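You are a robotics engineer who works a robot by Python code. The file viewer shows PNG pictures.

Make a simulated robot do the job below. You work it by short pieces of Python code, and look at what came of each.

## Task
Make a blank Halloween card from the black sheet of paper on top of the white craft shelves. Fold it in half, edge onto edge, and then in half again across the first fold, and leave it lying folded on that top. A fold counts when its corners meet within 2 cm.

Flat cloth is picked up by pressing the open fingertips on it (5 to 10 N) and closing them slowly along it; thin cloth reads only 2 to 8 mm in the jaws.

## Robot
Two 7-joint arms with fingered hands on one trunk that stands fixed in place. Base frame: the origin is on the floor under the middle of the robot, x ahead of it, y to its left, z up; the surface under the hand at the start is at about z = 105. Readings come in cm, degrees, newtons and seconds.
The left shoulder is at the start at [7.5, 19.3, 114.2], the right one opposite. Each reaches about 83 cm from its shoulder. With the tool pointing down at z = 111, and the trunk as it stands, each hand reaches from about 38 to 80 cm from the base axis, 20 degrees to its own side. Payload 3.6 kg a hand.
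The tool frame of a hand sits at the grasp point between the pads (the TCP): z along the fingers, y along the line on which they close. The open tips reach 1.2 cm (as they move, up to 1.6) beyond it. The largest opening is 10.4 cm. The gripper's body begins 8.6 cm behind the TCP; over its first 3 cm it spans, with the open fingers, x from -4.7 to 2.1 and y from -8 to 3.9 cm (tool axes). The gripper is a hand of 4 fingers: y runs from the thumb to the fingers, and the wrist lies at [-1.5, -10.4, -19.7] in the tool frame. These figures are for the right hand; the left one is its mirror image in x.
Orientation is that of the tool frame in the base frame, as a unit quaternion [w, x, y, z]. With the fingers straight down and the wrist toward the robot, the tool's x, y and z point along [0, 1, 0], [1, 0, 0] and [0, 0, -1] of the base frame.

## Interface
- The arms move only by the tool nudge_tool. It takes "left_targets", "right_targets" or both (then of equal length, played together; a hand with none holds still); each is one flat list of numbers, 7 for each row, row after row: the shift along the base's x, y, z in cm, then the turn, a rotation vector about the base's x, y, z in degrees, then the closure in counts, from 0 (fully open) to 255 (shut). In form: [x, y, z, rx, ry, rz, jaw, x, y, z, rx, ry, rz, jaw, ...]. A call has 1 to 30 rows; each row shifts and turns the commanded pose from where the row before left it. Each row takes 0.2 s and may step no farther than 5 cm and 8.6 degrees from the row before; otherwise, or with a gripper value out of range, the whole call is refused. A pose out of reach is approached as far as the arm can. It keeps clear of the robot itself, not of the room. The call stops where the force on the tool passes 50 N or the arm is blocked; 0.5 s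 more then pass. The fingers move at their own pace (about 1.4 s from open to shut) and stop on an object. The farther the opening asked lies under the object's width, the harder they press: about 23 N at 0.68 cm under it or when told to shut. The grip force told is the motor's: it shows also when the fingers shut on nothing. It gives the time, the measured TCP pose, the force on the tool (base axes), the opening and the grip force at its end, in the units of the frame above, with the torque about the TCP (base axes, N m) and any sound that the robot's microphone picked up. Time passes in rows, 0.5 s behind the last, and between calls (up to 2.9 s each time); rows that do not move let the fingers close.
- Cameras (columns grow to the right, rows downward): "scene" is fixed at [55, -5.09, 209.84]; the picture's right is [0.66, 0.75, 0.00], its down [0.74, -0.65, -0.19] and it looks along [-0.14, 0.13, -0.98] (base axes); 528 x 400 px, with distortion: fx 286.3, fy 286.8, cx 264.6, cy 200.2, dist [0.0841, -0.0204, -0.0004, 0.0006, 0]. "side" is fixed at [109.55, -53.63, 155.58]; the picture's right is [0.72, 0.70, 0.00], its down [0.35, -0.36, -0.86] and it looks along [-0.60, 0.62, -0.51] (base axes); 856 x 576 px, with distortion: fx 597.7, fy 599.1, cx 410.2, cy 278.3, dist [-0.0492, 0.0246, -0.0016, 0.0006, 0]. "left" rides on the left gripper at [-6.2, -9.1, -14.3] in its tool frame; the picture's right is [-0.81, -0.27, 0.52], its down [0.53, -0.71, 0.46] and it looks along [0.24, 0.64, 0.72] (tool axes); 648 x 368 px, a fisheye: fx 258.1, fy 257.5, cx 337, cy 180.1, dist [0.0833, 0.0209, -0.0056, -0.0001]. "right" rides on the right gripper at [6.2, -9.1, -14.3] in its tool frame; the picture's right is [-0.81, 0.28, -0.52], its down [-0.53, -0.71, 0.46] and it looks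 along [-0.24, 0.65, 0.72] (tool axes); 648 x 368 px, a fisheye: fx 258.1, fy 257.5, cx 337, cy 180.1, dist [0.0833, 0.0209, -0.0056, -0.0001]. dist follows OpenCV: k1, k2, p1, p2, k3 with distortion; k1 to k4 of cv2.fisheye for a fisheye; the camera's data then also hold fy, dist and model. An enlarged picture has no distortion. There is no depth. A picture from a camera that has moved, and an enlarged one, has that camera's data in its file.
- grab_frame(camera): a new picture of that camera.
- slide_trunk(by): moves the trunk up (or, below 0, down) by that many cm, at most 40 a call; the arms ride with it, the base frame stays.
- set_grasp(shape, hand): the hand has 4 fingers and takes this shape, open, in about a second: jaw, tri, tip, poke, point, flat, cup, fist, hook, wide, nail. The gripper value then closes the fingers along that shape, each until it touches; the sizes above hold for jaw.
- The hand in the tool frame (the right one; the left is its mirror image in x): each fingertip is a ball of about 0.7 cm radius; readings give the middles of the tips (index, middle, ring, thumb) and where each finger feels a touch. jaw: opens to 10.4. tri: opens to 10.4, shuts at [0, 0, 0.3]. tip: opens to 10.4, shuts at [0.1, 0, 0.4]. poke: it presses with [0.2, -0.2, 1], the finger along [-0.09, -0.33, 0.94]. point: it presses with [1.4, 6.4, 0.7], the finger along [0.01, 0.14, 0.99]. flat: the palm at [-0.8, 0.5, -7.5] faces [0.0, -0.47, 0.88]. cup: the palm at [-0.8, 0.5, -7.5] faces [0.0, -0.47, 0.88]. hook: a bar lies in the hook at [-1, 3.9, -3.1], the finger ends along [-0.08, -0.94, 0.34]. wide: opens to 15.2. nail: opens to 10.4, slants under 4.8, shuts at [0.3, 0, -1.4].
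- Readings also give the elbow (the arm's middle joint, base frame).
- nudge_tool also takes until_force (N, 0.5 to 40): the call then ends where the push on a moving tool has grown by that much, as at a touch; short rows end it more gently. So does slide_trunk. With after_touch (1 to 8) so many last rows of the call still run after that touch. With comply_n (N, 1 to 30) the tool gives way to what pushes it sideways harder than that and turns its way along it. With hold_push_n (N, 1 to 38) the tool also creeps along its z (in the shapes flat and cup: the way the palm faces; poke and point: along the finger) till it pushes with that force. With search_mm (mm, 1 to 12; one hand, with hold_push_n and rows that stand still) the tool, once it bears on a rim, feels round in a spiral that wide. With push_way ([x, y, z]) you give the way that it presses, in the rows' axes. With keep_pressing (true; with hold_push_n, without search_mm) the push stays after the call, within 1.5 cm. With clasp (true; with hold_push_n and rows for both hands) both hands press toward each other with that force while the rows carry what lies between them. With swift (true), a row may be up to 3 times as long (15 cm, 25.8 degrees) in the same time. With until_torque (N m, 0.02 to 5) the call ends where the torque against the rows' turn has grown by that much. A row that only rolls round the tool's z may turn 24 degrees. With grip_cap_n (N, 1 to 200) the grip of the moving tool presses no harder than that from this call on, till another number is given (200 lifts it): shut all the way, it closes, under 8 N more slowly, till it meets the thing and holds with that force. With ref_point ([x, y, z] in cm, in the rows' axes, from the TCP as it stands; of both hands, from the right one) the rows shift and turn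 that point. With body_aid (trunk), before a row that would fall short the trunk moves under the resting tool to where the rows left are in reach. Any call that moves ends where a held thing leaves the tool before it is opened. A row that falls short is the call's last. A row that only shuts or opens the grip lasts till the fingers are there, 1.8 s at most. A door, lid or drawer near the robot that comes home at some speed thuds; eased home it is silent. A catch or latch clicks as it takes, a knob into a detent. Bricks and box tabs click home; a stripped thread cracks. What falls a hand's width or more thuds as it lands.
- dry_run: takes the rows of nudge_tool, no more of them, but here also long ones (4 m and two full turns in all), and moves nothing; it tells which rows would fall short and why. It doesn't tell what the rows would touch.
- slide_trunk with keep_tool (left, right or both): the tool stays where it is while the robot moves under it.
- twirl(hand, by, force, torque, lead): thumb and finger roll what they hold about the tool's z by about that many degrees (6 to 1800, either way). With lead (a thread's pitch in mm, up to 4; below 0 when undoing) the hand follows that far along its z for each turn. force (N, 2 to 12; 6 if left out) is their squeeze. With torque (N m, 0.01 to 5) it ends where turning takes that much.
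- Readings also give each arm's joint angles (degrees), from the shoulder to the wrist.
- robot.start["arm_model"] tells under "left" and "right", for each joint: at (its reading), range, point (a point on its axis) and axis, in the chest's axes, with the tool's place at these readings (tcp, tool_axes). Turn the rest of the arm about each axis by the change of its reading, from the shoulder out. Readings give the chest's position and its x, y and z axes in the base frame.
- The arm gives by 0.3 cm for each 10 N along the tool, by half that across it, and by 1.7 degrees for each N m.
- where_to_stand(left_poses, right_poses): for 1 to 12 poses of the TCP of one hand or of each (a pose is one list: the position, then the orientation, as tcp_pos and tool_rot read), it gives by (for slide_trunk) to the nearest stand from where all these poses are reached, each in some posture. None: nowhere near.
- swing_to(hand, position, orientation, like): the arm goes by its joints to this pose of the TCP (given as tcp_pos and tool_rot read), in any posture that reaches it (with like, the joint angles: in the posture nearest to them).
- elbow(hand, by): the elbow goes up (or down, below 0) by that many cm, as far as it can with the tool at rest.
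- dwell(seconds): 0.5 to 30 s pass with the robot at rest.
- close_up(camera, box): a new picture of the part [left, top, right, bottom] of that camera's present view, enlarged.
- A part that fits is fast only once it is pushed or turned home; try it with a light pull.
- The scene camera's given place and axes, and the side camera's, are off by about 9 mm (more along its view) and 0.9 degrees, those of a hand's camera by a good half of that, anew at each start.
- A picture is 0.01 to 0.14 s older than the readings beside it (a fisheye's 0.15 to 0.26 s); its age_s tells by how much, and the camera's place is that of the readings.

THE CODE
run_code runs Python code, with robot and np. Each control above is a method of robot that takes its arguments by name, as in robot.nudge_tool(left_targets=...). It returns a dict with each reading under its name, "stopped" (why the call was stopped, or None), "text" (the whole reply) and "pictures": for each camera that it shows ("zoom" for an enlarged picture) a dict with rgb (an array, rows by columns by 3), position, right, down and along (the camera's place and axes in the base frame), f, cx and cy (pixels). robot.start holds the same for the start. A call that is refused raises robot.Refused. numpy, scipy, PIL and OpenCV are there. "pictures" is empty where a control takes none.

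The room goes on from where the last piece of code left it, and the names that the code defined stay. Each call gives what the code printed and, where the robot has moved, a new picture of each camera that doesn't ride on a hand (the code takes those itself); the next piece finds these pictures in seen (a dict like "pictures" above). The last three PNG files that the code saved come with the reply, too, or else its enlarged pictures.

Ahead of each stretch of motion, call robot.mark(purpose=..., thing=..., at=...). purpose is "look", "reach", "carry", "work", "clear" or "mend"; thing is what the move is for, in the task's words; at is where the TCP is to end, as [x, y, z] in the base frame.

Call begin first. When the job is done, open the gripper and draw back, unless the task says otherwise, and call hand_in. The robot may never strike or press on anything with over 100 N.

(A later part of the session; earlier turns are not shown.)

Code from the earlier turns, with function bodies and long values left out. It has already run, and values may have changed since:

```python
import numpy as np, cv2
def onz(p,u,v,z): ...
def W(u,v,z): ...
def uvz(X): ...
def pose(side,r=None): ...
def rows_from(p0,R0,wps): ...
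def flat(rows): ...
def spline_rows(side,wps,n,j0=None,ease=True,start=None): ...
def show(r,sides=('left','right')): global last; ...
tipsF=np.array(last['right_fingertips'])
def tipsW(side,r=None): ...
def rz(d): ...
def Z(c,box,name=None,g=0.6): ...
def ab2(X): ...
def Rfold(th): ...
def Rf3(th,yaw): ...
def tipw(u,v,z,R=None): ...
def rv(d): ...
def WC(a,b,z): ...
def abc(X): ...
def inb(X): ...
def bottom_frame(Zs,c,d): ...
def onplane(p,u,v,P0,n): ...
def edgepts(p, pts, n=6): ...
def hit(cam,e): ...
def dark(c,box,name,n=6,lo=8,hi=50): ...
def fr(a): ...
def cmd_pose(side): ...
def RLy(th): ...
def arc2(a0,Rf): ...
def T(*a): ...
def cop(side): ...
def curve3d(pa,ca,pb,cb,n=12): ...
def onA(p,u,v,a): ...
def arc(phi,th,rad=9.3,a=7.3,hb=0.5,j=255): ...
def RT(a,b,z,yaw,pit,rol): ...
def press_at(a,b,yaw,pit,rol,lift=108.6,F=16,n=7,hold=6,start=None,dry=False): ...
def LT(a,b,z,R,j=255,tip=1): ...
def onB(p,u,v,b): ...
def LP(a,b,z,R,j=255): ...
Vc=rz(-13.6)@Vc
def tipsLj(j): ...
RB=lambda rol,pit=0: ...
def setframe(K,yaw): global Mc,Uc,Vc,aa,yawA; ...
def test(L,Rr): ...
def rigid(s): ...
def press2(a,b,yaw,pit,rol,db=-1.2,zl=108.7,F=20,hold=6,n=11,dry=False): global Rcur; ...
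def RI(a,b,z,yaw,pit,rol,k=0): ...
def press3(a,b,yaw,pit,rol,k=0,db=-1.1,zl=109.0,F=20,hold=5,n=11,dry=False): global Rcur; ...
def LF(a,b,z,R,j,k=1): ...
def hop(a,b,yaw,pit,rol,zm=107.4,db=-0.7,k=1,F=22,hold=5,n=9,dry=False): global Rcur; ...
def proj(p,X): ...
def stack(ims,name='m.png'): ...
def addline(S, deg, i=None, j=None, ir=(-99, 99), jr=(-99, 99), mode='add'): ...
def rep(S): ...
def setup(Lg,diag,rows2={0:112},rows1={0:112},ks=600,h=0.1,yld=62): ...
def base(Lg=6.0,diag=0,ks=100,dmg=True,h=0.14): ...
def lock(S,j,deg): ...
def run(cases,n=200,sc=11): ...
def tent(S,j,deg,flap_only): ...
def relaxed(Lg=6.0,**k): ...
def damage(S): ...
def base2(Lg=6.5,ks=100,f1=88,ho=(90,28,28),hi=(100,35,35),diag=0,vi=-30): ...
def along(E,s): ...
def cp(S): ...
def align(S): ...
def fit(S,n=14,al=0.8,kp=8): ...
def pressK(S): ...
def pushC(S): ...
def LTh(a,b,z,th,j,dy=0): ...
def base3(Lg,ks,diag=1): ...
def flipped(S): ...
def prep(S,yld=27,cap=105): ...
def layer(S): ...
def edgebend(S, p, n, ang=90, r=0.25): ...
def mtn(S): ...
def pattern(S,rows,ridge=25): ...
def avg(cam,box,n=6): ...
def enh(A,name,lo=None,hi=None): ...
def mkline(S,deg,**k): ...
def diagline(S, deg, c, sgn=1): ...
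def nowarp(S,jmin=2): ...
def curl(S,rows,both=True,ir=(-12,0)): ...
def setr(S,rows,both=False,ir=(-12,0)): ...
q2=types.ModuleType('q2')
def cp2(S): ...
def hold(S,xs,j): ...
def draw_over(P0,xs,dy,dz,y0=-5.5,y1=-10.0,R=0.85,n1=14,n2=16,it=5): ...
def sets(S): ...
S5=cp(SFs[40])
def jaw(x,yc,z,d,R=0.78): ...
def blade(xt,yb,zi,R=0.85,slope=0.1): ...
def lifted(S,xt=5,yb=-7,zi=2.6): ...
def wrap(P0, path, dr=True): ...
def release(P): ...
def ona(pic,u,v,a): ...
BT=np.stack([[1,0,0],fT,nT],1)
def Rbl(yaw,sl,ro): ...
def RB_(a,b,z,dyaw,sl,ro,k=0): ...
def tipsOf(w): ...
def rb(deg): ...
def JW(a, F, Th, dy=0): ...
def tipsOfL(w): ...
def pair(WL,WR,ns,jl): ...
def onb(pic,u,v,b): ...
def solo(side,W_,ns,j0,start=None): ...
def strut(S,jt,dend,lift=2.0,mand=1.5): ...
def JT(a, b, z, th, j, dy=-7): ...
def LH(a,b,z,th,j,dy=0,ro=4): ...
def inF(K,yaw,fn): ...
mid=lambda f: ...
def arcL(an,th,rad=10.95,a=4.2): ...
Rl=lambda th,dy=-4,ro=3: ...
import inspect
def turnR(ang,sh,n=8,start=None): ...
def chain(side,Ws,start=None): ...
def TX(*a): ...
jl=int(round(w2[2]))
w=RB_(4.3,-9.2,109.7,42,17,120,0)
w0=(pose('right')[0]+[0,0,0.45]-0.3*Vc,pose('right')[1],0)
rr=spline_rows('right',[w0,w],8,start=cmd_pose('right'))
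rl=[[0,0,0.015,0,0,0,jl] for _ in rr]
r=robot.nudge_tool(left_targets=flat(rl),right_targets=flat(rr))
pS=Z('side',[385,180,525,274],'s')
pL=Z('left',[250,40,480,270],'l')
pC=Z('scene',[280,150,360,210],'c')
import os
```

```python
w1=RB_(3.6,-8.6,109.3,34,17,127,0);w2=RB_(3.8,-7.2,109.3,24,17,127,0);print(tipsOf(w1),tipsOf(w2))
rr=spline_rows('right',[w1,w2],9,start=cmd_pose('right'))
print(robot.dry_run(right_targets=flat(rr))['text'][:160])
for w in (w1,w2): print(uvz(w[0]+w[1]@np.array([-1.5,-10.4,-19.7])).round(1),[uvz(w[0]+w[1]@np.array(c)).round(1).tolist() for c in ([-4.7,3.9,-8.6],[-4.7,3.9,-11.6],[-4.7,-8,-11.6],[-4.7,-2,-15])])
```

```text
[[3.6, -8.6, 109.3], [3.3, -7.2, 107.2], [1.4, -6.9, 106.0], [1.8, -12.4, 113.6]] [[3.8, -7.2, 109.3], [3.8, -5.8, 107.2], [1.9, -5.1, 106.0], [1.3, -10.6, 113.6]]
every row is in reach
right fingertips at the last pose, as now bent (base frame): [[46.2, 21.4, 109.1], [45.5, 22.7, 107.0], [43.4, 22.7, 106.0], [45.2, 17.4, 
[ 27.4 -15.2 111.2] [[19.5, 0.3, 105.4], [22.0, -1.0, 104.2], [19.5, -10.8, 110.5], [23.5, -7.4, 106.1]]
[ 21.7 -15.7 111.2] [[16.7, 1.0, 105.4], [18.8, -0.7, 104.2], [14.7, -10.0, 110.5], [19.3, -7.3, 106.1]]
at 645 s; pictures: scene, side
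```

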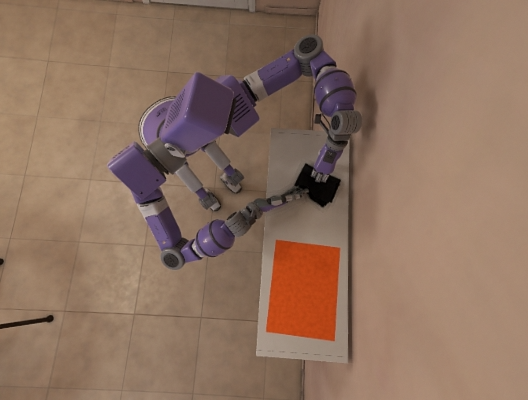

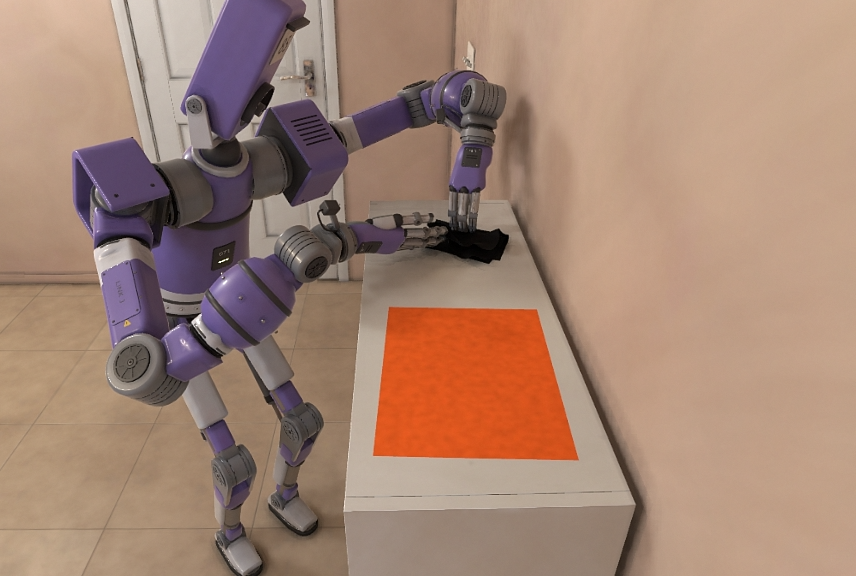

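```python
w1=RB_(3.7,-8.6,109.4,34,19,127,0);w2=RB_(4.0,-7.3,109.5,24,20,127,0);print(tipsOf(w1),tipsOf(w2))
rr=spline_rows('right',[w1,w2],9,start=cmd_pose('right'))
rl=[[0,0,-0.03 if i<2 else 0,0,0,0,jl] for i in range(len(rr))]
print(robot.dry_run(left_targets=flat(rl),right_targets=flat(rr))['text'][:60])
robot.mark(purpose='mend',thing='folded black card',at=[float(x) for x in w2[0]])
r=robot.nudge_tool(left_targets=flat(rl),right_targets=flat(rr),until_force=5);show(r);print(abc(tipsW('right')).round(1))
pS=Z('side',[385,180,525,274],'s');pL=Z('left',[250,40,480,270],'l');pC=Z('scene',[280,150,360,210],'c')
```

```text
[[3.7, -8.6, 109.4], [3.4, -7.3, 107.2], [1.4, -7.0, 106.1], [2.0, -12.3, 113.8]] [[4.0, -7.3, 109.5], [3.9, -5.9, 107.3], [2.0, -5.3, 106.2], [1.7, -10.6, 113.9]]
every row is in reach
left fingertips at the last pose, as n
t 647.4 stopped None
left tcp uvz [ 10.09  15.19 107.25] F [0.0, 0.0, 0.0] T [0.03, 0.0, -0.01] gap 4.51 grip 0.0 q [-9.7, 105.2, 57.8, 105.3, 122.3, -77.2, -32.9] elbow [-23.49   9.68 121.06]
   tips [[12.55, 13.71, 106.52], [13.14, 15.29, 106.48], [13.88, 16.82, 106.84], [7.28, 16.15, 107.37]]
right tcp uvz [ 12.09   4.6  114.69] F [-0.6, -1.0, -0.4] T [-0.06, -0.01, -0.08] gap 0.01 grip 0.1 q [76.6, 9.5, -53.2, 130.0, -147.8, 54.2, -25.7] elbow [ 36.22 -31.58  93.69]
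   tips [[17.88, 10.61, 109.2], [16.57, 11.0, 107.04], [15.27, 9.42, 105.75], [19.85, 7.14, 112.86]]
  | left joints allow a turn about the tool's z of: [120.0, -190.0]
  | right joints allow a turn about the tool's z of: [360.0, -170.0]
  | chest position: [5.77, 0.02, 114.92]
[[  4.2  -7.6 109.2]
 [  4.1  -6.2 107. ]
 [  2.1  -5.6 105.7]
 [  1.7 -10.7 112.9]]
at 648 s; pictures: scene, side, s.png, l.png, c.png
```

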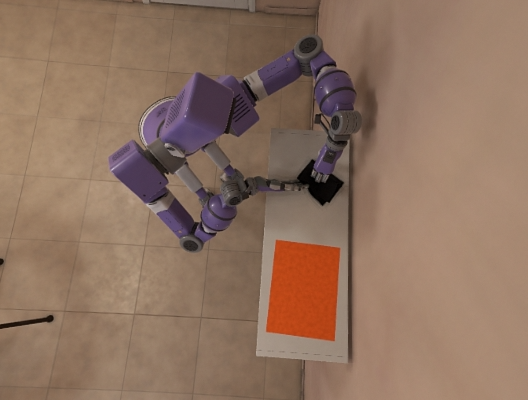

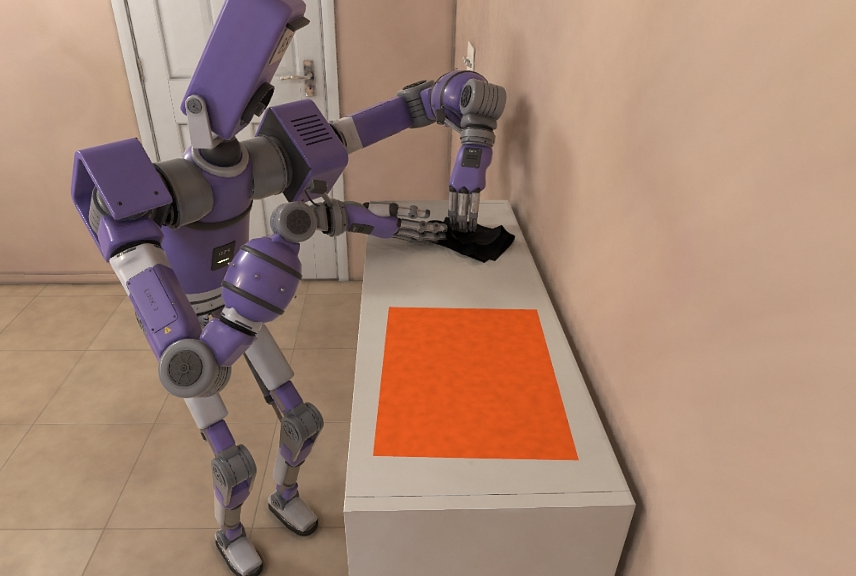

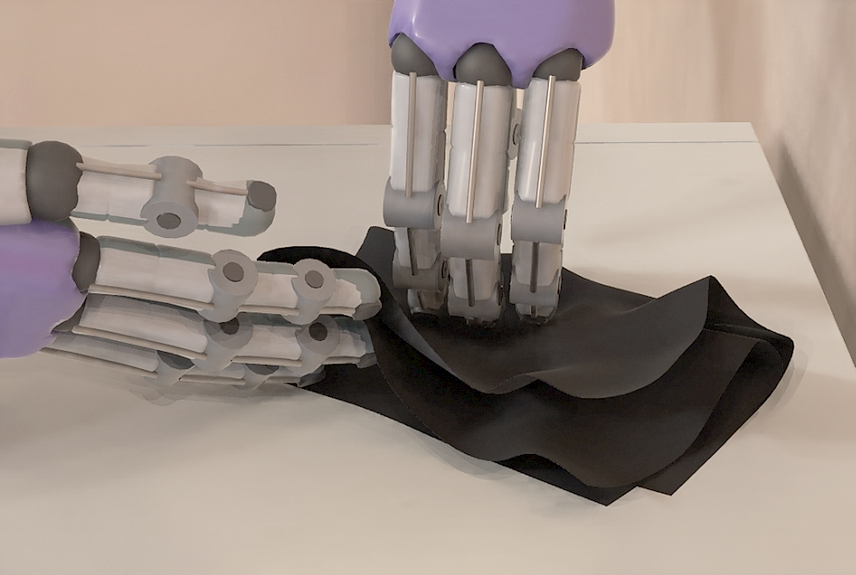

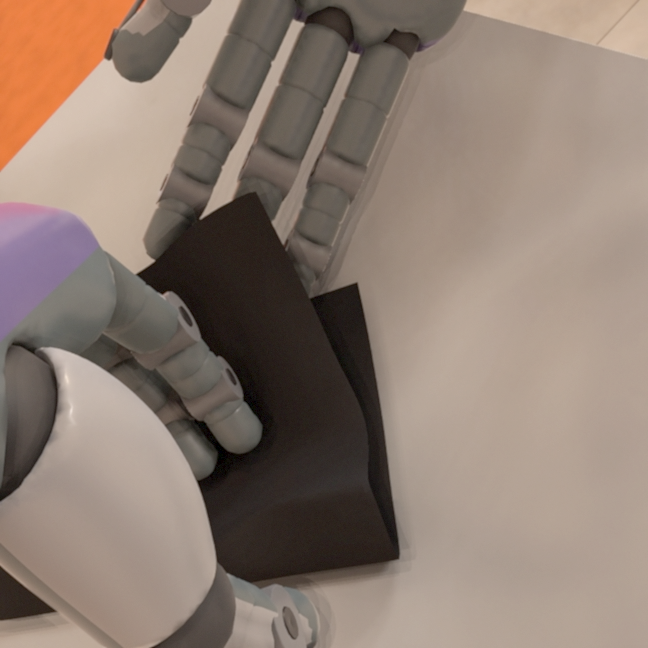

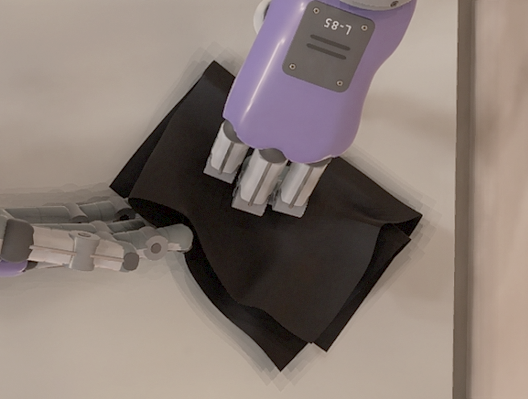

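```python
Kx=TX((pS,372,227),(pL,399,557),(pC,214,60))[0];M1x=onz(pL,357,283,105.2);Hx=TX((pS,795,342),(pC,422,215))[0];Dx=onz(pS,670,494,105.1)
print(abc(Kx).round(1),abc(M1x).round(1),abc(Hx).round(1),abc(Dx).round(1),uvz(Hx))
ya=lambda d:np.degrees(np.arctan2(d[1],d[0]))
print(ya(Hx-Kx),ya(Dx-M1x),ya(Kx-M1x)-90)
print('M2',T((pS,257,260),(pL,256,192),(pC,128,200)))
robot.mark(purpose='mend',thing='folded black card',at=[float(x) for x in pose('left')[0]-[0,0,0.6]])
r=robot.nudge_tool(left_targets=[0,0,-0.12,0,0,0,jl]*9,until_force=3.0);show(r,('left',))
pS=Z('side',[385,180,525,274],'s');pL=Z('left',[250,40,480,270],'l');pC=Z('scene',[280,150,360,210],'c')
```

```text
[  2.    3.7 106. ] [ -0.5  -5.1 105.2] [ 16.2  -0.4 106. ] [ 14.2  -9.5 105.1] [ 15.62  24.42 106.02]
9.685058649160116 8.749931455484061 9.2970758297905
M2 ([0.8, -6.9, 109.4], [0.05, 0.18, 0.15])
t 649.7 stopped stopped in row 8 (left hand): the force on the tool changed by as much as was asked; the commanded pose now lies on the row's line, as far along as the tool got
left tcp uvz [ 10.   15.1 106.7] F [0.0, -1.1, 2.2] T [-0.09, -0.02, 0.02] gap 4.55 grip 0.1 q [-10.0, 104.5, 57.3, 106.0, 121.9, -76.4, -33.1] elbow [-23.96   9.67 120.67]
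   tips [[12.53, 13.54, 105.92], [13.06, 15.2, 105.94], [13.72, 16.79, 106.32], [7.19, 16.06, 106.81]]
  | left joints allow a turn about the tool's z of: [130.0, -190.0]
  | chest position: [5.76, 0.02, 114.92]
  | stopped in row 8 (left hand): the force on the tool changed by as much as was asked; the commanded pose now lies on the row's line, as far along as the tool got
at 650 s; pictures: scene, side, s.png, l.png, c.png
```

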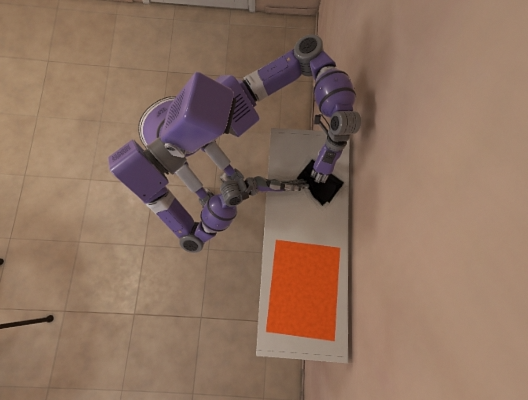

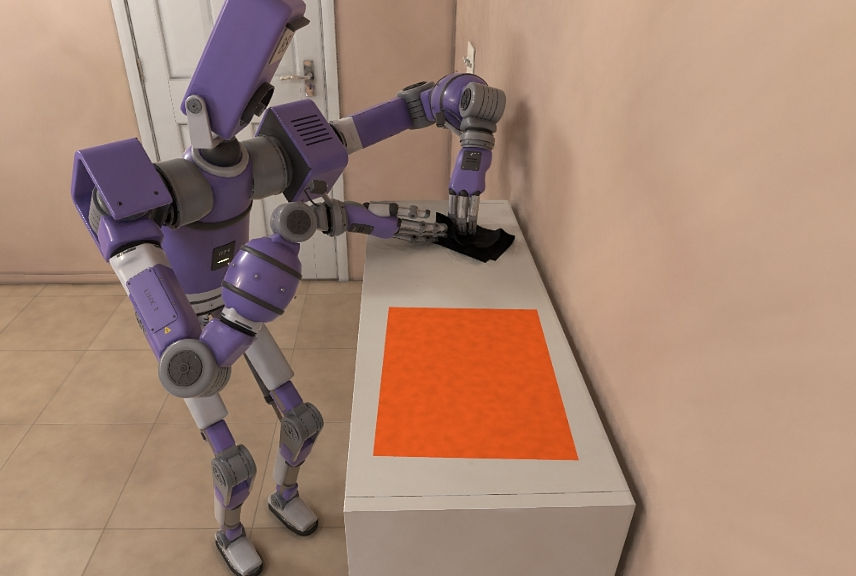

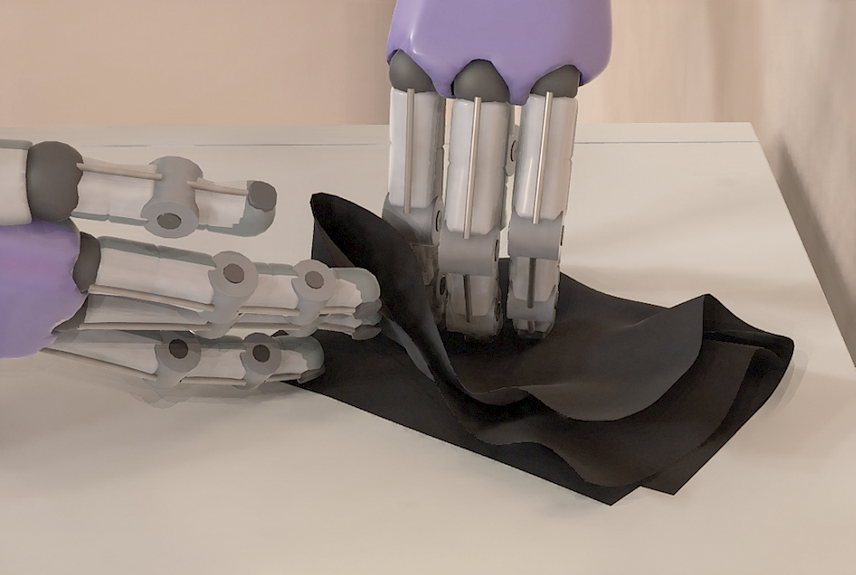

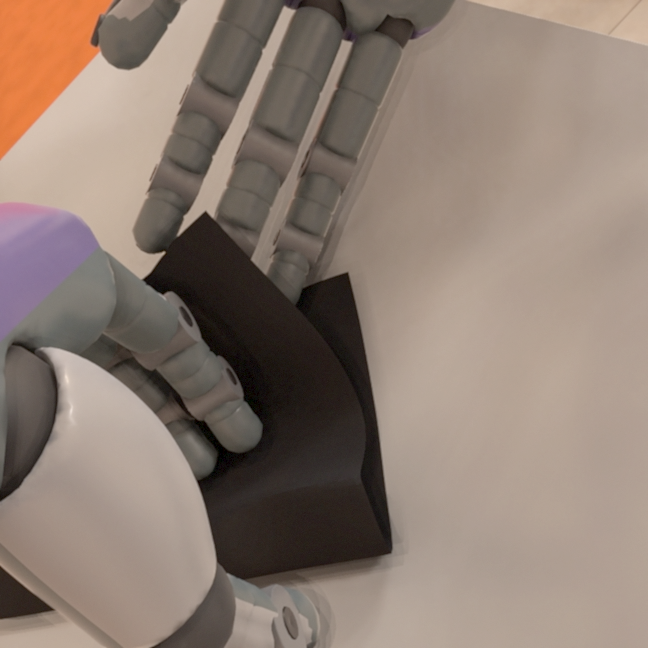

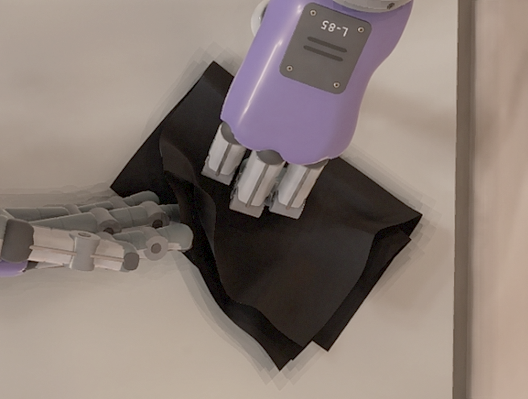

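```python
Kc=Kx+[0,0,0];setframe(Kc,9.3);print(abc(tipsW('right')).round(1),abc(tipsW('left')).round(1))
Kf=W(12,5.3,0)
pr,Rr=pose('right');fdir=Rr@BT[:,1];print(fdir)
w1=(pr-2.5*np.array([fdir[0],fdir[1],0])+[0,0,0.7],Rr,0)
w2=inF(Kf,53,lambda:RB_(-3,-6.5,110.5,5,17,80,0))
print(tipsOf(w1),tipsOf(w2),uvz(tipsF@w2[1].T+w2[0]).round(1))
rr=spline_rows('right',[w1,w2],12,start=cmd_pose('right'))
print(robot.dry_run(right_targets=flat(rr))['text'][:200])
```

```text
[[  5.3 -10.2 109.2]
 [  4.5  -8.7 107.3]
 [  2.6  -8.7 105.8]
 [  3.7 -13.9 112.9]] [[  4.3  -4.2 105.9]
 [  5.9  -3.6 105.9]
 [  7.6  -3.1 106.3]
 [  3.    1.6 106.8]]
[ 0.61  0.71 -0.35]
[[3.2, -11.5, 110.1], [2.7, -10.3, 108.0], [0.7, -10.2, 106.9], [2.0, -15.4, 114.6]] [[-0.2, -15.6, 110.5], [0.4, -15.6, 108.0], [-0.5, -16.9, 106.4], [-3.1, -17.7, 115.3]] [[ 18.8   3.  110.5]
 [ 19.2   3.5 108. ]
 [ 19.6   2.  106.4]
 [ 18.7  -0.6 115.3]]
every row is in reach
right fingertips at the last pose, as now bent (base frame): [[42.2, 15.2, 110.5], [42.6, 15.4, 108.0], [42.3, 13.7, 106.3], [40.0, 12.3, 114.5]]
at 650 s; pictures: scene, side
```

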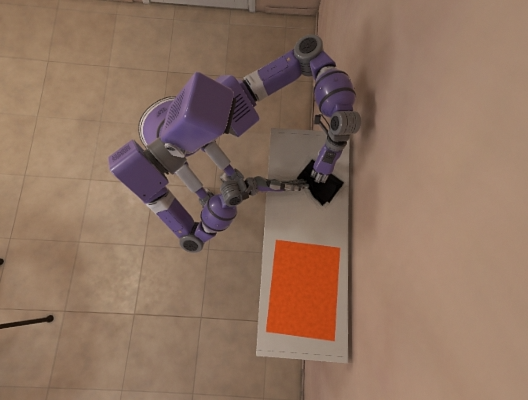

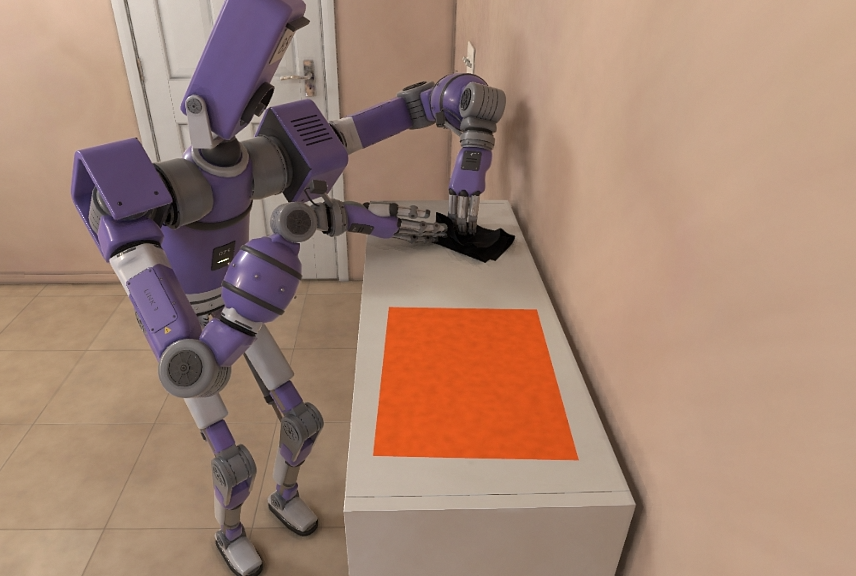

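```python
robot.mark(purpose='mend',thing='folded black card',at=[float(x) for x in w2[0]])
r=robot.nudge_tool(right_targets=flat(rr));show(r,('right',))
pS0=Z('side',[385,180,525,274],'s0')
pl,Rl=pose('left');c0=tipsW('left')[:2].mean(0);q0=abc(c0)
c1=inF(Kf,53,lambda:WC(*q0));ang=53-9.3;n=14
s=np.linspace(0,1,n+1)[1:];s=0.6*s+0.4*(1-np.cos(np.pi*s))/2
Wp=[(c0+(c1-c0)*f+rz(ang*f)@(pl-c0),rz(ang*f)@Rl,jl) for f in s];rl=rows_from(pl,Rl,Wp)
print(uvz(c0),uvz(c1),robot.dry_run(left_targets=flat(rl))['text'][:200])
```

```text
t 653.2 stopped None
right tcp uvz [ 14.09  -5.56 110.36] F [0.8, -0.1, -0.6] T [0.03, -0.02, 0.02] gap 0.01 grip 0.0 q [94.9, 36.2, -57.9, 134.7, -103.3, 45.8, -82.3] elbow [ 46.24 -40.98 103.96]
   tips [[18.86, 3.22, 110.41], [18.69, 3.44, 107.95], [19.8, 2.25, 106.1], [19.19, -0.35, 114.47]]
  | right joints allow a turn about the tool's z of: [360.0, -30.0]
  | chest position: [5.75, -0.07, 114.99]
[ 12.8  14.4 105.9] [ 15.32  10.77 105.9 ] every row is in reach
left fingertips at the last pose, as now bent (base frame): [[44.5, 22.4, 105.9], [45.0, 24.0, 105.9], [45.7, 25.5, 106.3], [39.1, 24.8, 106.7]]
at 653 s; pictures: scene, side, s0.png
```

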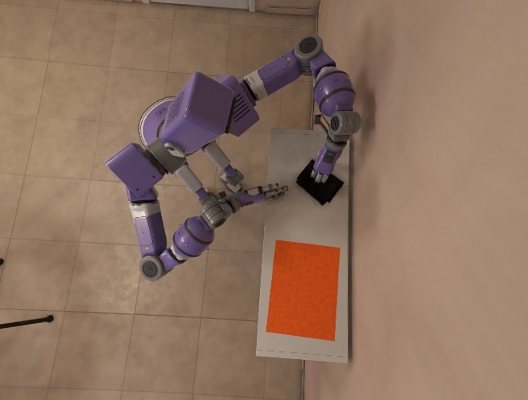

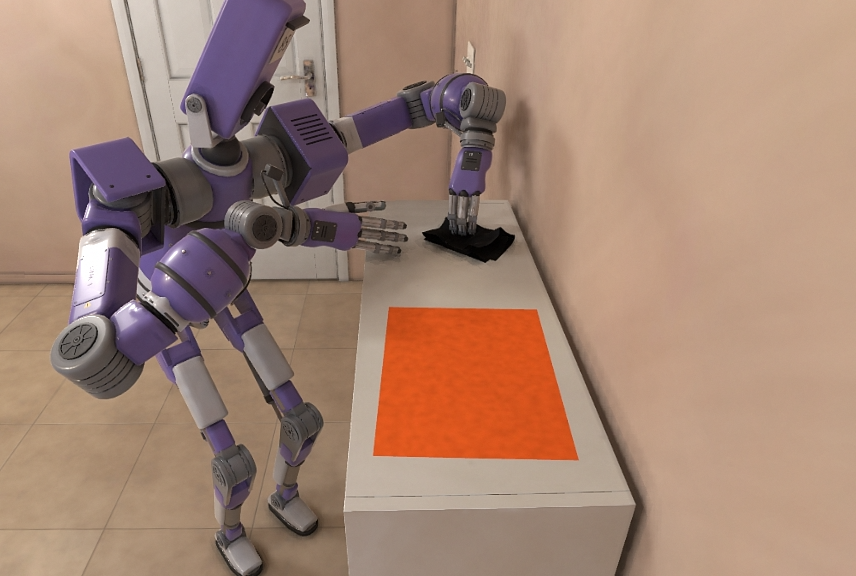

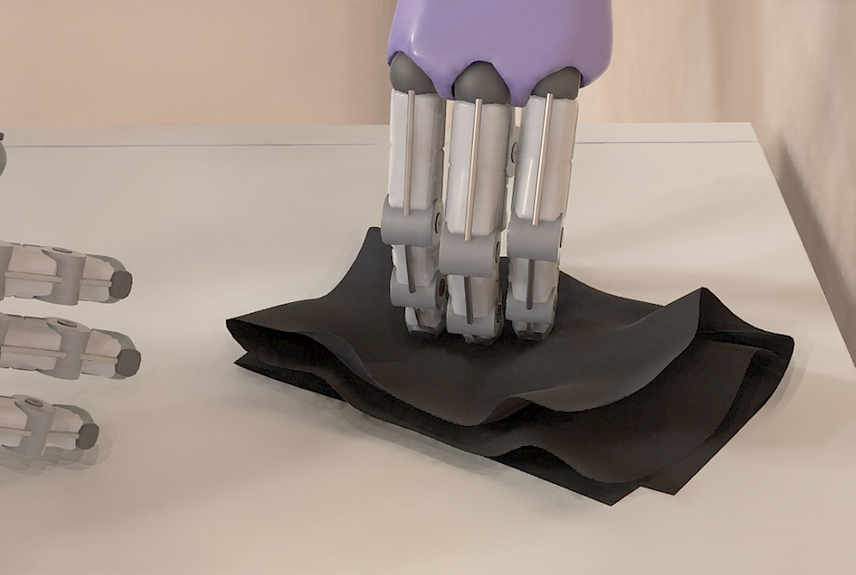

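```python
robot.mark(purpose='mend',thing='folded black card',at=[float(x) for x in Wp[-1][0]])
r=robot.nudge_tool(left_targets=flat(rl),hold_push_n=3,push_way=[0,0,-1]);show(r,('left',))
setframe(Kf,53);print(abc(tipsW('left')).round(1))
pS=Z('side',[385,185,525,279],'s');pL=Z('left',[250,40,480,270],'l');pR=Z('right',[240,10,480,190],'r');pC=Z('scene',[275,150,355,210],'c')
```

```text
t 656.5 stopped None
left tcp uvz [ 12.81   9.27 106.73] F [0.2, 0.8, 3.0] T [-0.01, -0.12, 0.0] gap 4.53 grip 0.1 q [-0.8, 106.7, 53.2, 128.6, 97.0, -71.5, 35.7] elbow [-23.99   9.11 122.89]
   tips [[15.72, 9.9, 105.95], [14.94, 11.46, 105.98], [14.35, 12.94, 106.27], [10.12, 8.0, 106.83]]
  | left joints allow a turn about the tool's z of: [170.0, -130.0]
  | chest position: [5.74, -0.07, 114.99]
[[  4.2  -4.2 106. ]
 [  5.8  -3.5 106. ]
 [  7.4  -3.1 106.3]
 [  2.9   1.6 106.8]]
at 657 s; pictures: scene, side, l.png, r.png, c.png
```

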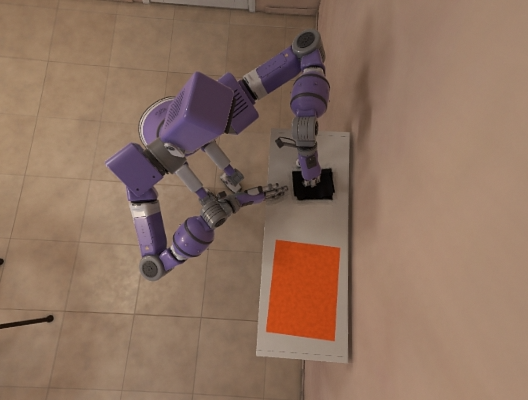

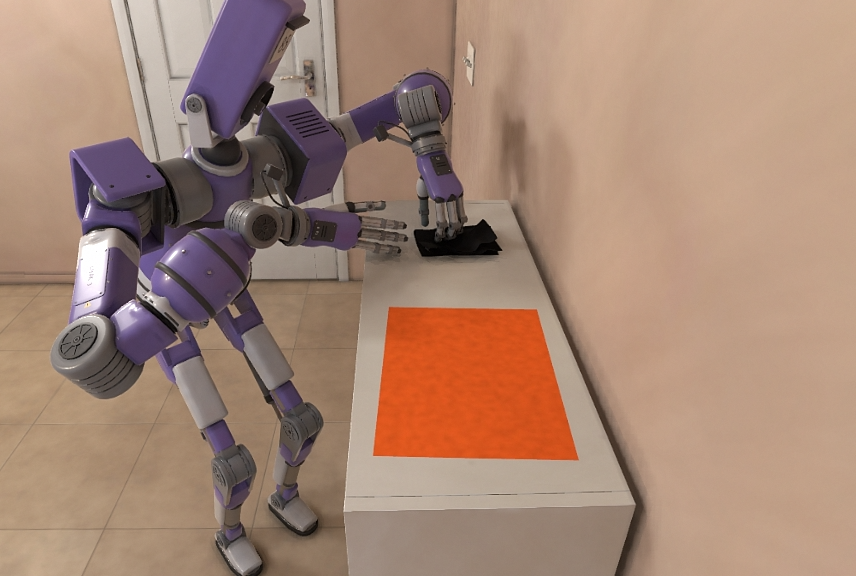

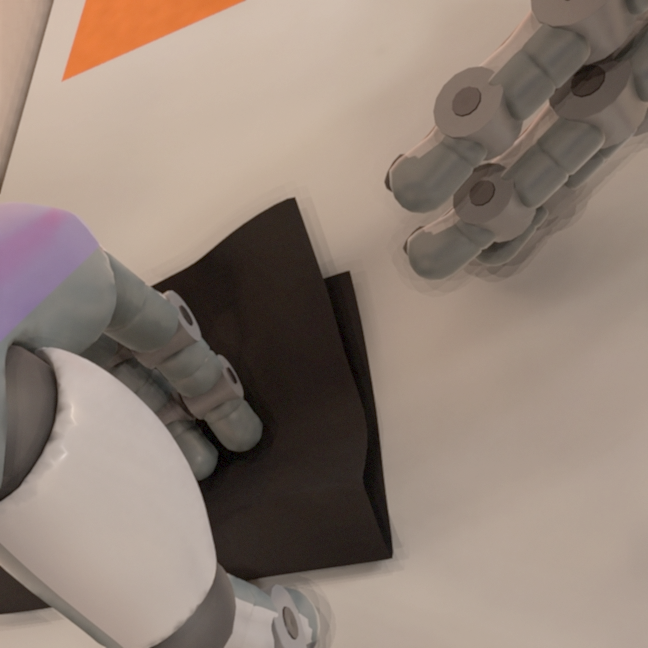

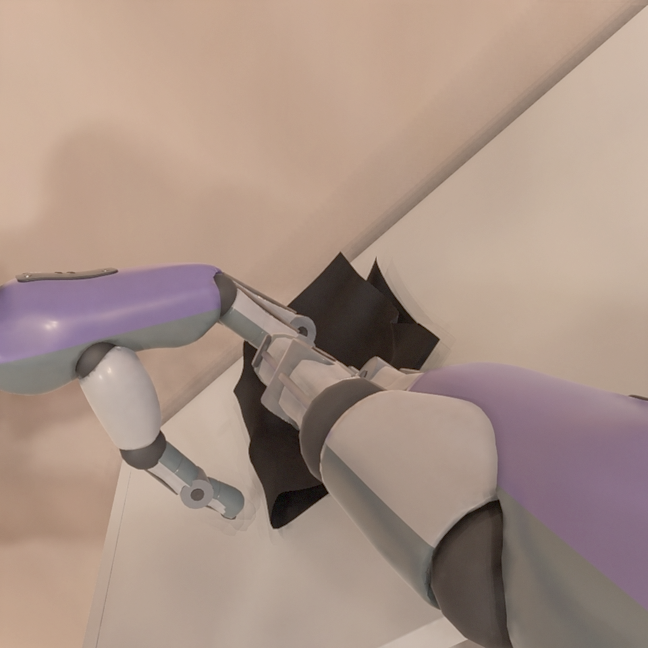

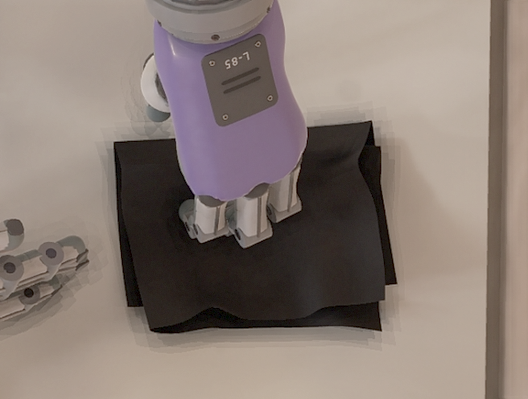

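```python
p0,R0=cmd_pose('left');print(p0-pose('left')[0])
w1=(p0+[0,0,3.5],R0,jl);w2=JW(7.0,(-0.9,6.5),(5.0,7.2),0)
rl=spline_rows('left',[w1,w2],10,j0=jl,start=(p0,R0))
print(robot.dry_run(left_targets=flat(rl))['text'][:60])
robot.mark(purpose='mend',thing='folded black card',at=[float(x) for x in w2[0]])
r=robot.nudge_tool(left_targets=flat(rl));show(r,('left',));jl=int(round(w2[2]));print(abc(tipsW('left')).round(1))
pS=Z('side',[395,195,515,276],'s');pL=Z('left',[250,40,480,270],'l');pR=Z('right',[260,40,480,190],'r');pC=Z('scene',[275,150,355,210],'c')
```

```text
[ 0.03  0.05 -0.18]
every row is in reach
left fingertips at the last pose, as n
t 659.0 stopped None
left tcp uvz [  9.42  12.64 112.27] F [-0.5, -1.0, -0.1] T [0.0, 0.0, -0.02] gap 4.48 grip 0.0 q [2.6, 104.0, 57.0, 113.7, 113.9, -80.2, 0.6] elbow [-24.98   8.43 122.41]
   tips [[12.36, 12.26, 111.45], [12.12, 14.0, 111.5], [12.03, 15.72, 111.87], [6.46, 12.34, 112.42]]
  | left joints allow a turn about the tool's z of: [120.0, -140.0]
  | chest position: [5.75, -0.06, 114.99]
[[  6.9  -1.  111.5]
 [  8.6  -1.  111.5]
 [ 10.4  -1.1 111.9]
 [  7.6   4.8 112.4]]
at 659 s; pictures: scene, side, l.png, r.png, c.png
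```

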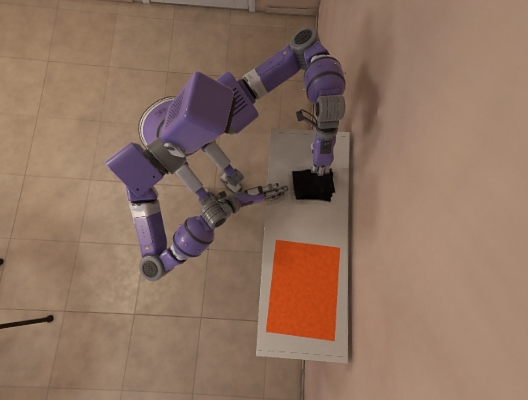

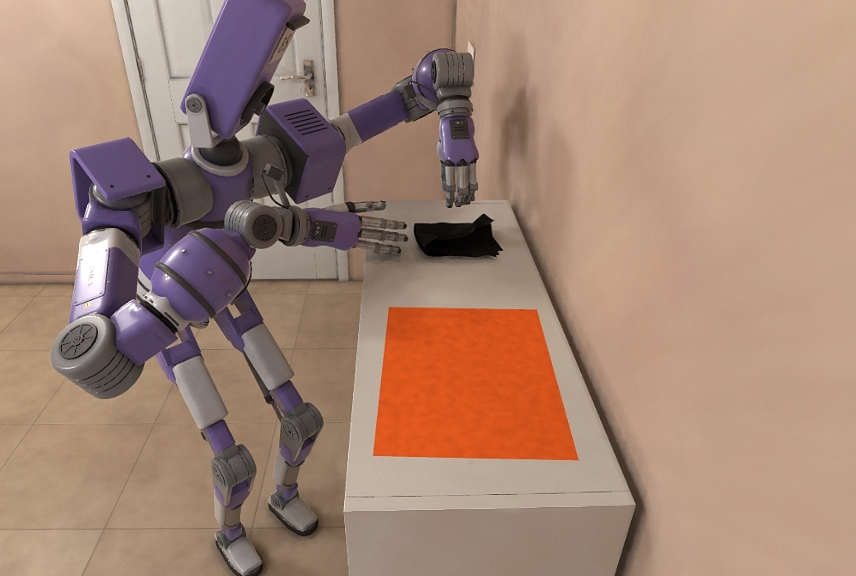

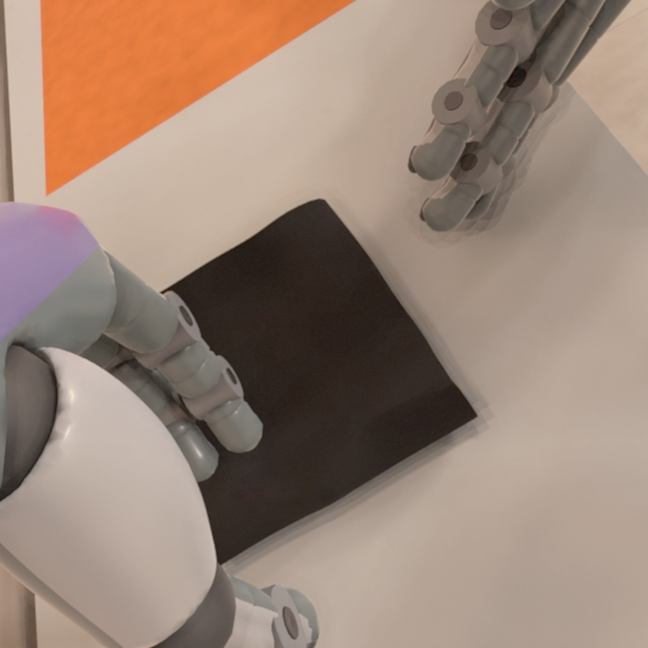

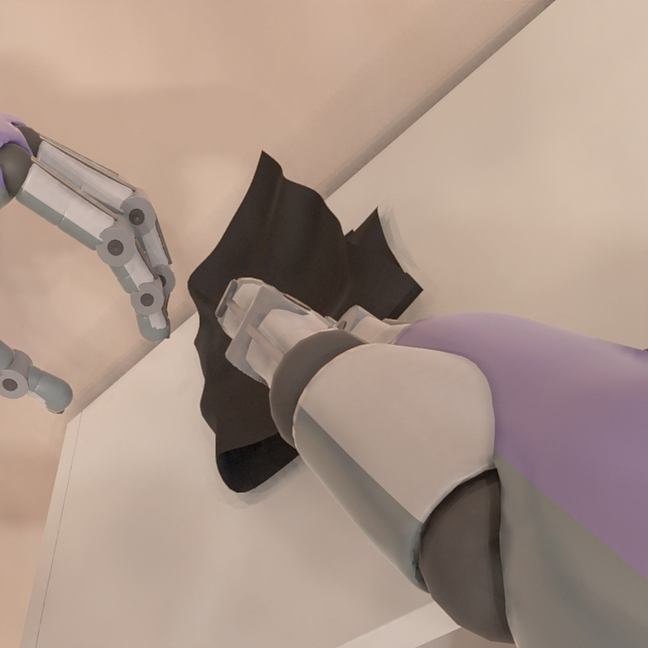

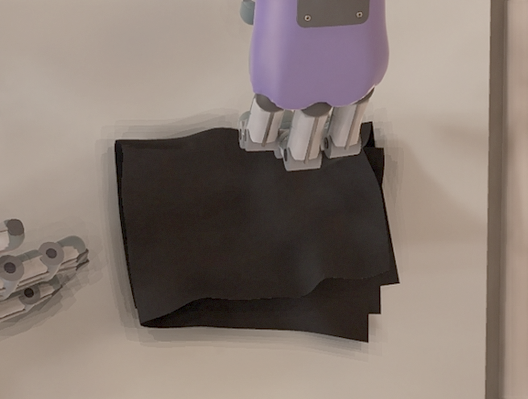

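```python
pS=Z('side',[400,200,510,274],'s',0.45)
pR2=Z('right',[300,70,420,190],'r',0.4)
```

```text
at 659 s; pictures: s.png, r.png
```

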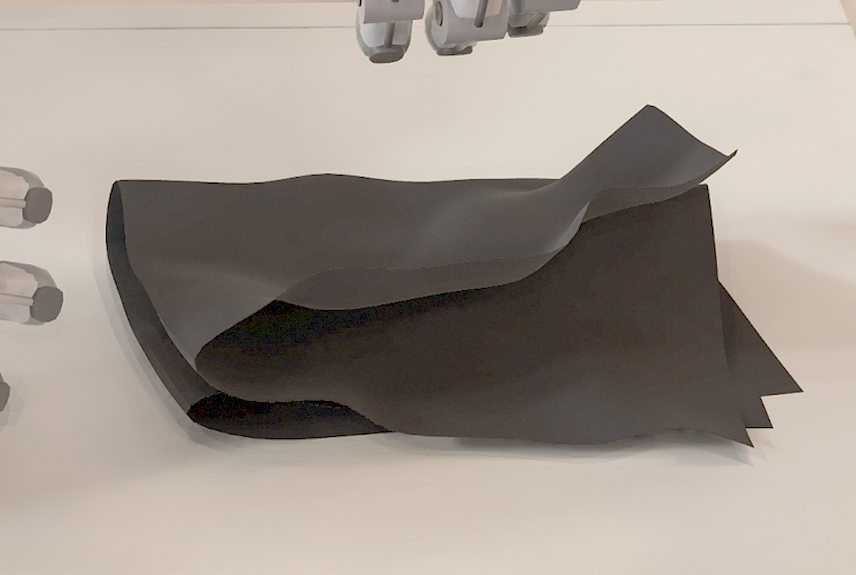

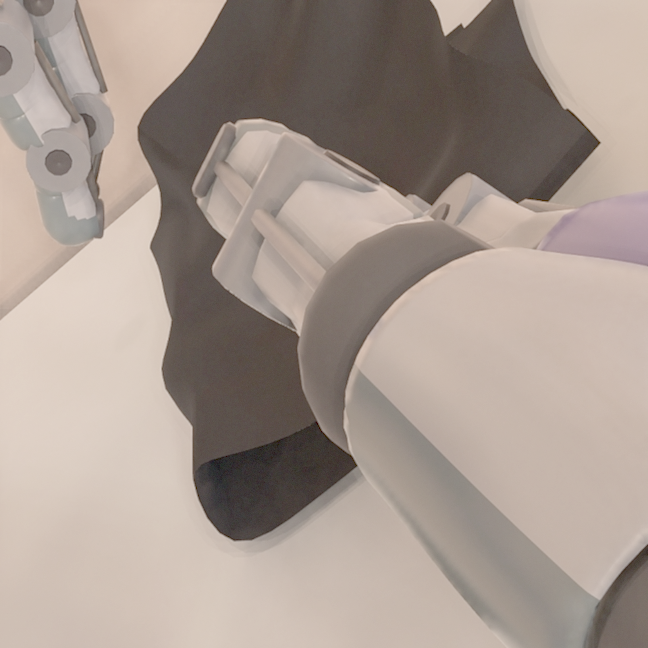

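```python
print('C',T((pS,736,152),(pC,389,268),(pR,263,151)))
print('ridge',T((pS,650,104),(pR,188,283)))
print('B',T((pS,753,446),(pC,368,342)),'A',T((pS,772,428),(pC,380,313)),'D',T((pS,802,391),(pC,399,283)))
print('M2',T((pS,196,360),(pC,141,324),(pL,323,199)),'M1',T((pS,188,414),(pC,135,308)))
print('Ktop',T((pS,117,181),(pR2,197,468),(pC,122,142)),'Kbot',T((pS,107,245),(pR2,232,538)))
print('hinge',[abc(onz(pL,*px,106.2)).round(1).tolist() for px in ((477,417),(400,461),(330,505),(270,534),(222,563))])
print('flap crease',[ona(pS,*px,0.45) for px in ((117,181),(124,230),(133,272),(160,320),(196,366))])
print('base crease',[ona(pS,*px,0.0) for px in ((107,245),(118,295),(145,355),(188,414))])
```

```text
C ([13.2, -9.4, 111.5], [0.1, 0.13, 0.17])
ridge ([13.1, -2.5, 109.5], [0.17, 0.17])
B ([13.2, -12.1, 105.5], [0.02, 0.02]) A ([14.2, -10.5, 105.0], [0.01, 0.01]) D ([15.4, -8.9, 105.0], [0.02, 0.02])
M2 ([0.4, -10.6, 107.8], [0.08, 0.15, 0.18]) M1 ([0.5, -9.4, 105.9], [0.0, 0.0])
Ktop ([0.4, -0.6, 107.7], [0.06, 0.2, 0.17]) Kbot ([0.2, -0.1, 105.8], [0.0, 0.0])
hinge [[0.3, 0.6, 106.2], [3.3, 0.6, 106.2], [6.3, 0.7, 106.2], [8.8, 0.5, 106.2], [11.1, 0.5, 106.2]]
flap crease [[0.4, -0.3, 107.6], [0.5, -1.3, 106.8], [0.5, -2.6, 106.2], [0.4, -6.2, 106.8], [0.4, -10.7, 107.8]]
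base crease [[-0.0, -1.5, 106.5], [0.0, -3.1, 105.9], [-0.0, -6.8, 106.2], [0.0, -12.2, 107.4]]
at 659 s; pictures: none, as the robot has not moved
```

```python
wl=LH(8.0,-0.7,1.7,96,jl,0,5);print(tipsOfL(wl))
wr=RB_(-2.2,-11.3,106.4,0,20,5,0);print(tipsOf(wr),uvz(wr[0]+wr[1]@np.array([-1.5,-10.4,-19.7])).round(1))
wm=RB_(-3.2,-9.5,109.2,2,19,42,0)
rl=spline_rows('left',[wl],13,j0=jl,start=cmd_pose('left'));rr=spline_rows('right',[wm,wr],13,start=cmd_pose('right'))
print(robot.dry_run(left_targets=flat(rl),right_targets=flat(rr))['text'][:400])
for ro,sl,dy in ((5,20,0),(5,25,0),(5,20,10),(0,20,0),(15,20,0)):
    w=RB_(1.5,-11.0,106.0,dy,sl,ro,0);print(ro,sl,dy,tipsOf(w))
```

```text
[[8.0, -0.7, 106.7], [9.7, -0.7, 106.5], [11.4, -0.8, 106.7], [8.7, 5.2, 107.4]]
[[-2.2, -11.3, 106.4], [-1.1, -13.6, 105.9], [-2.2, -15.6, 105.9], [-6.6, -7.6, 108.2]] [ 28.8 -17.4 120.7]
every row is in reach
left fingertips at the last pose, as now bent (base frame): [[44.0, 27.4, 106.6], [44.9, 28.8, 106.5], [46.0, 30.1, 106.7], [39.6, 31.5, 107.2]]
right fingertips at the last pose, as now bent (base frame): [[46.4, 13.1, 106.6], [48.6, 12.3, 105.6], [50.0, 10.4, 106.2], [41.7, 11.4, 108.6]]
5 20 0 [[1.5, -11.0, 106.0], [2.6, -13.3, 105.5], [1.5, -15.3, 105.5], [-2.9, -7.3, 107.8]]
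5 25 0 [[1.5, -11.0, 106.0], [2.5, -13.3, 105.4], [1.4, -15.3, 105.5], [-2.7, -7.3, 108.2]]
5 20 10 [[1.5, -11.0, 106.0], [2.9, -13.1, 105.5], [2.2, -15.2, 105.5], [-3.5, -8.1, 107.8]]
0 20 0 [[1.5, -11.0, 106.0], [2.6, -13.3, 105.7], [1.6, -15.3, 105.9], [-3.0, -7.3, 107.5]]
15 20 0 [[1.5, -11.0, 106.0], [2.4, -13.2, 105.1], [1.2, -15.2, 104.8], [-2.7, -7.4, 108.4]]
at 659 s; pictures: scene, side
```

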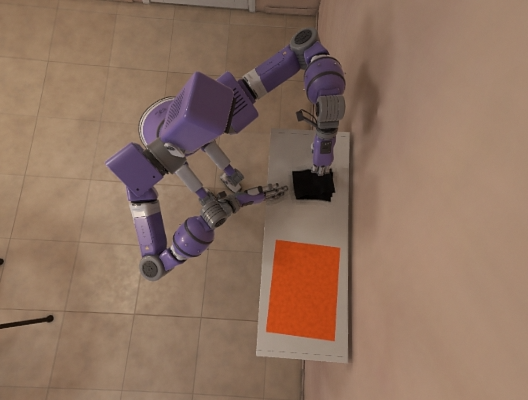

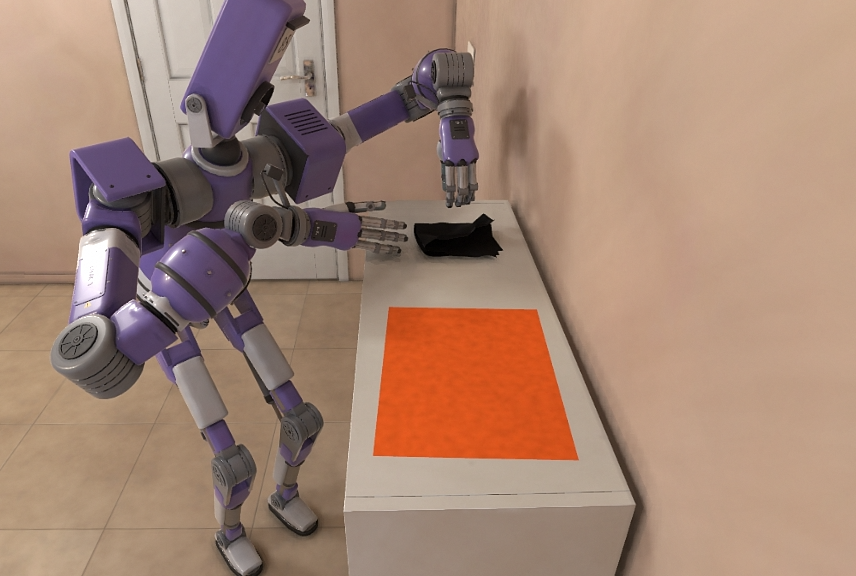

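```python
wr=RB_(-2.0,-11.0,106.7,0,19,-5,0);print(tipsOf(wr))
wm=RB_(-3.2,-9.3,109.3,2,19,38,0)
rl=spline_rows('left',[wl],14,j0=jl,start=cmd_pose('left'));rr=spline_rows('right',[wm,wr],14,start=cmd_pose('right'))
print(robot.dry_run(left_targets=flat(rl),right_targets=flat(rr))['text'][:60])
robot.mark(purpose='mend',thing='folded black card',at=[float(x) for x in wl[0]-[0,0,0.7]])
r=robot.nudge_tool(left_targets=flat(rl),right_targets=flat(rr));show(r)
r=robot.nudge_tool(left_targets=[0,0,-0.15,0,0,0,jl]*9,until_force=4.0);show(r,('left',))
print(abc(tipsW('right')).round(1),abc(tipsW('left')).round(1))
pS=Z('side',[390,200,510,281],'s',0.45);pL=Z('left',[250,40,480,270],'l');pC=Z('scene',[275,150,355,210],'c')
```

```text
[[-2.0, -11.0, 106.7], [-0.8, -13.3, 106.6], [-1.8, -15.3, 107.0], [-6.6, -7.3, 107.8]]
every row is in reach
left fingertips at the last pose, as n
t 662.3 stopped None
left tcp uvz [  8.98  13.63 107.25] F [0.0, -0.4, 1.0] T [-0.03, -0.01, 0.0] gap 4.47 grip 0.1 q [-1.3, 98.7, 52.9, 114.5, 112.4, -75.2, -2.9] elbow [-26.37   8.5  119.16]
   tips [[11.86, 13.27, 106.58], [11.69, 14.95, 106.45], [11.58, 16.69, 106.68], [6.01, 13.33, 107.34]]
right tcp uvz [ 25.69  -4.27 103.16] F [-1.2, -0.5, -0.7] T [0.03, -0.03, 0.03] gap 0.01 grip 0.2 q [118.9, 33.0, -73.8, 129.6, -114.9, 71.0, -137.3] elbow [ 47.21 -37.52 114.64]
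   tips [[23.02, 4.58, 106.94], [25.18, 5.61, 106.33], [27.46, 5.33, 107.22], [20.62, -0.07, 108.34]]
  | left joints allow a turn about the tool's z of: [140.0, -180.0]
  | right joints allow a turn about the tool's z of: [330.0, -20.0]
  | chest position: [5.74, -0.08, 115.02]
t 664.4 stopped stopped in row 8 (left hand): the force on the tool changed by as much as was asked; the commanded pose now lies on the row's line, as far along as the tool got
left tcp uvz [  8.95  13.67 106.69] F [0.3, 0.5, 1.2] T [-0.02, -0.01, 0.02] gap 4.51 grip 0.1 q [-1.5, 97.9, 52.3, 115.3, 111.8, -74.1, -3.0] elbow [-26.41   8.49 118.97]
   tips [[11.84, 13.3, 106.05], [11.67, 14.99, 105.92], [11.67, 16.59, 106.13], [5.99, 13.37, 106.75]]
  | left joints allow a turn about the tool's z of: [160.0, -180.0]
  | chest position: [5.73, -0.08, 115.01]
  | stopped in row 8 (left hand): the force on the tool changed by as much as was asked; the commanded pose now lies on the row's line, as far along as the tool got
[[ -1.8 -10.9 106.9]
 [ -1.  -13.1 106.3]
 [ -1.5 -15.4 107.2]
 [ -6.2  -8.  108.3]] [[  8.   -0.6 106. ]
 [  9.7  -0.6 105.9]
 [ 11.3  -0.8 106.1]
 [  8.6   5.2 106.7]]
at 664 s; pictures: scene, side, s.png, l.png, c.png
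```

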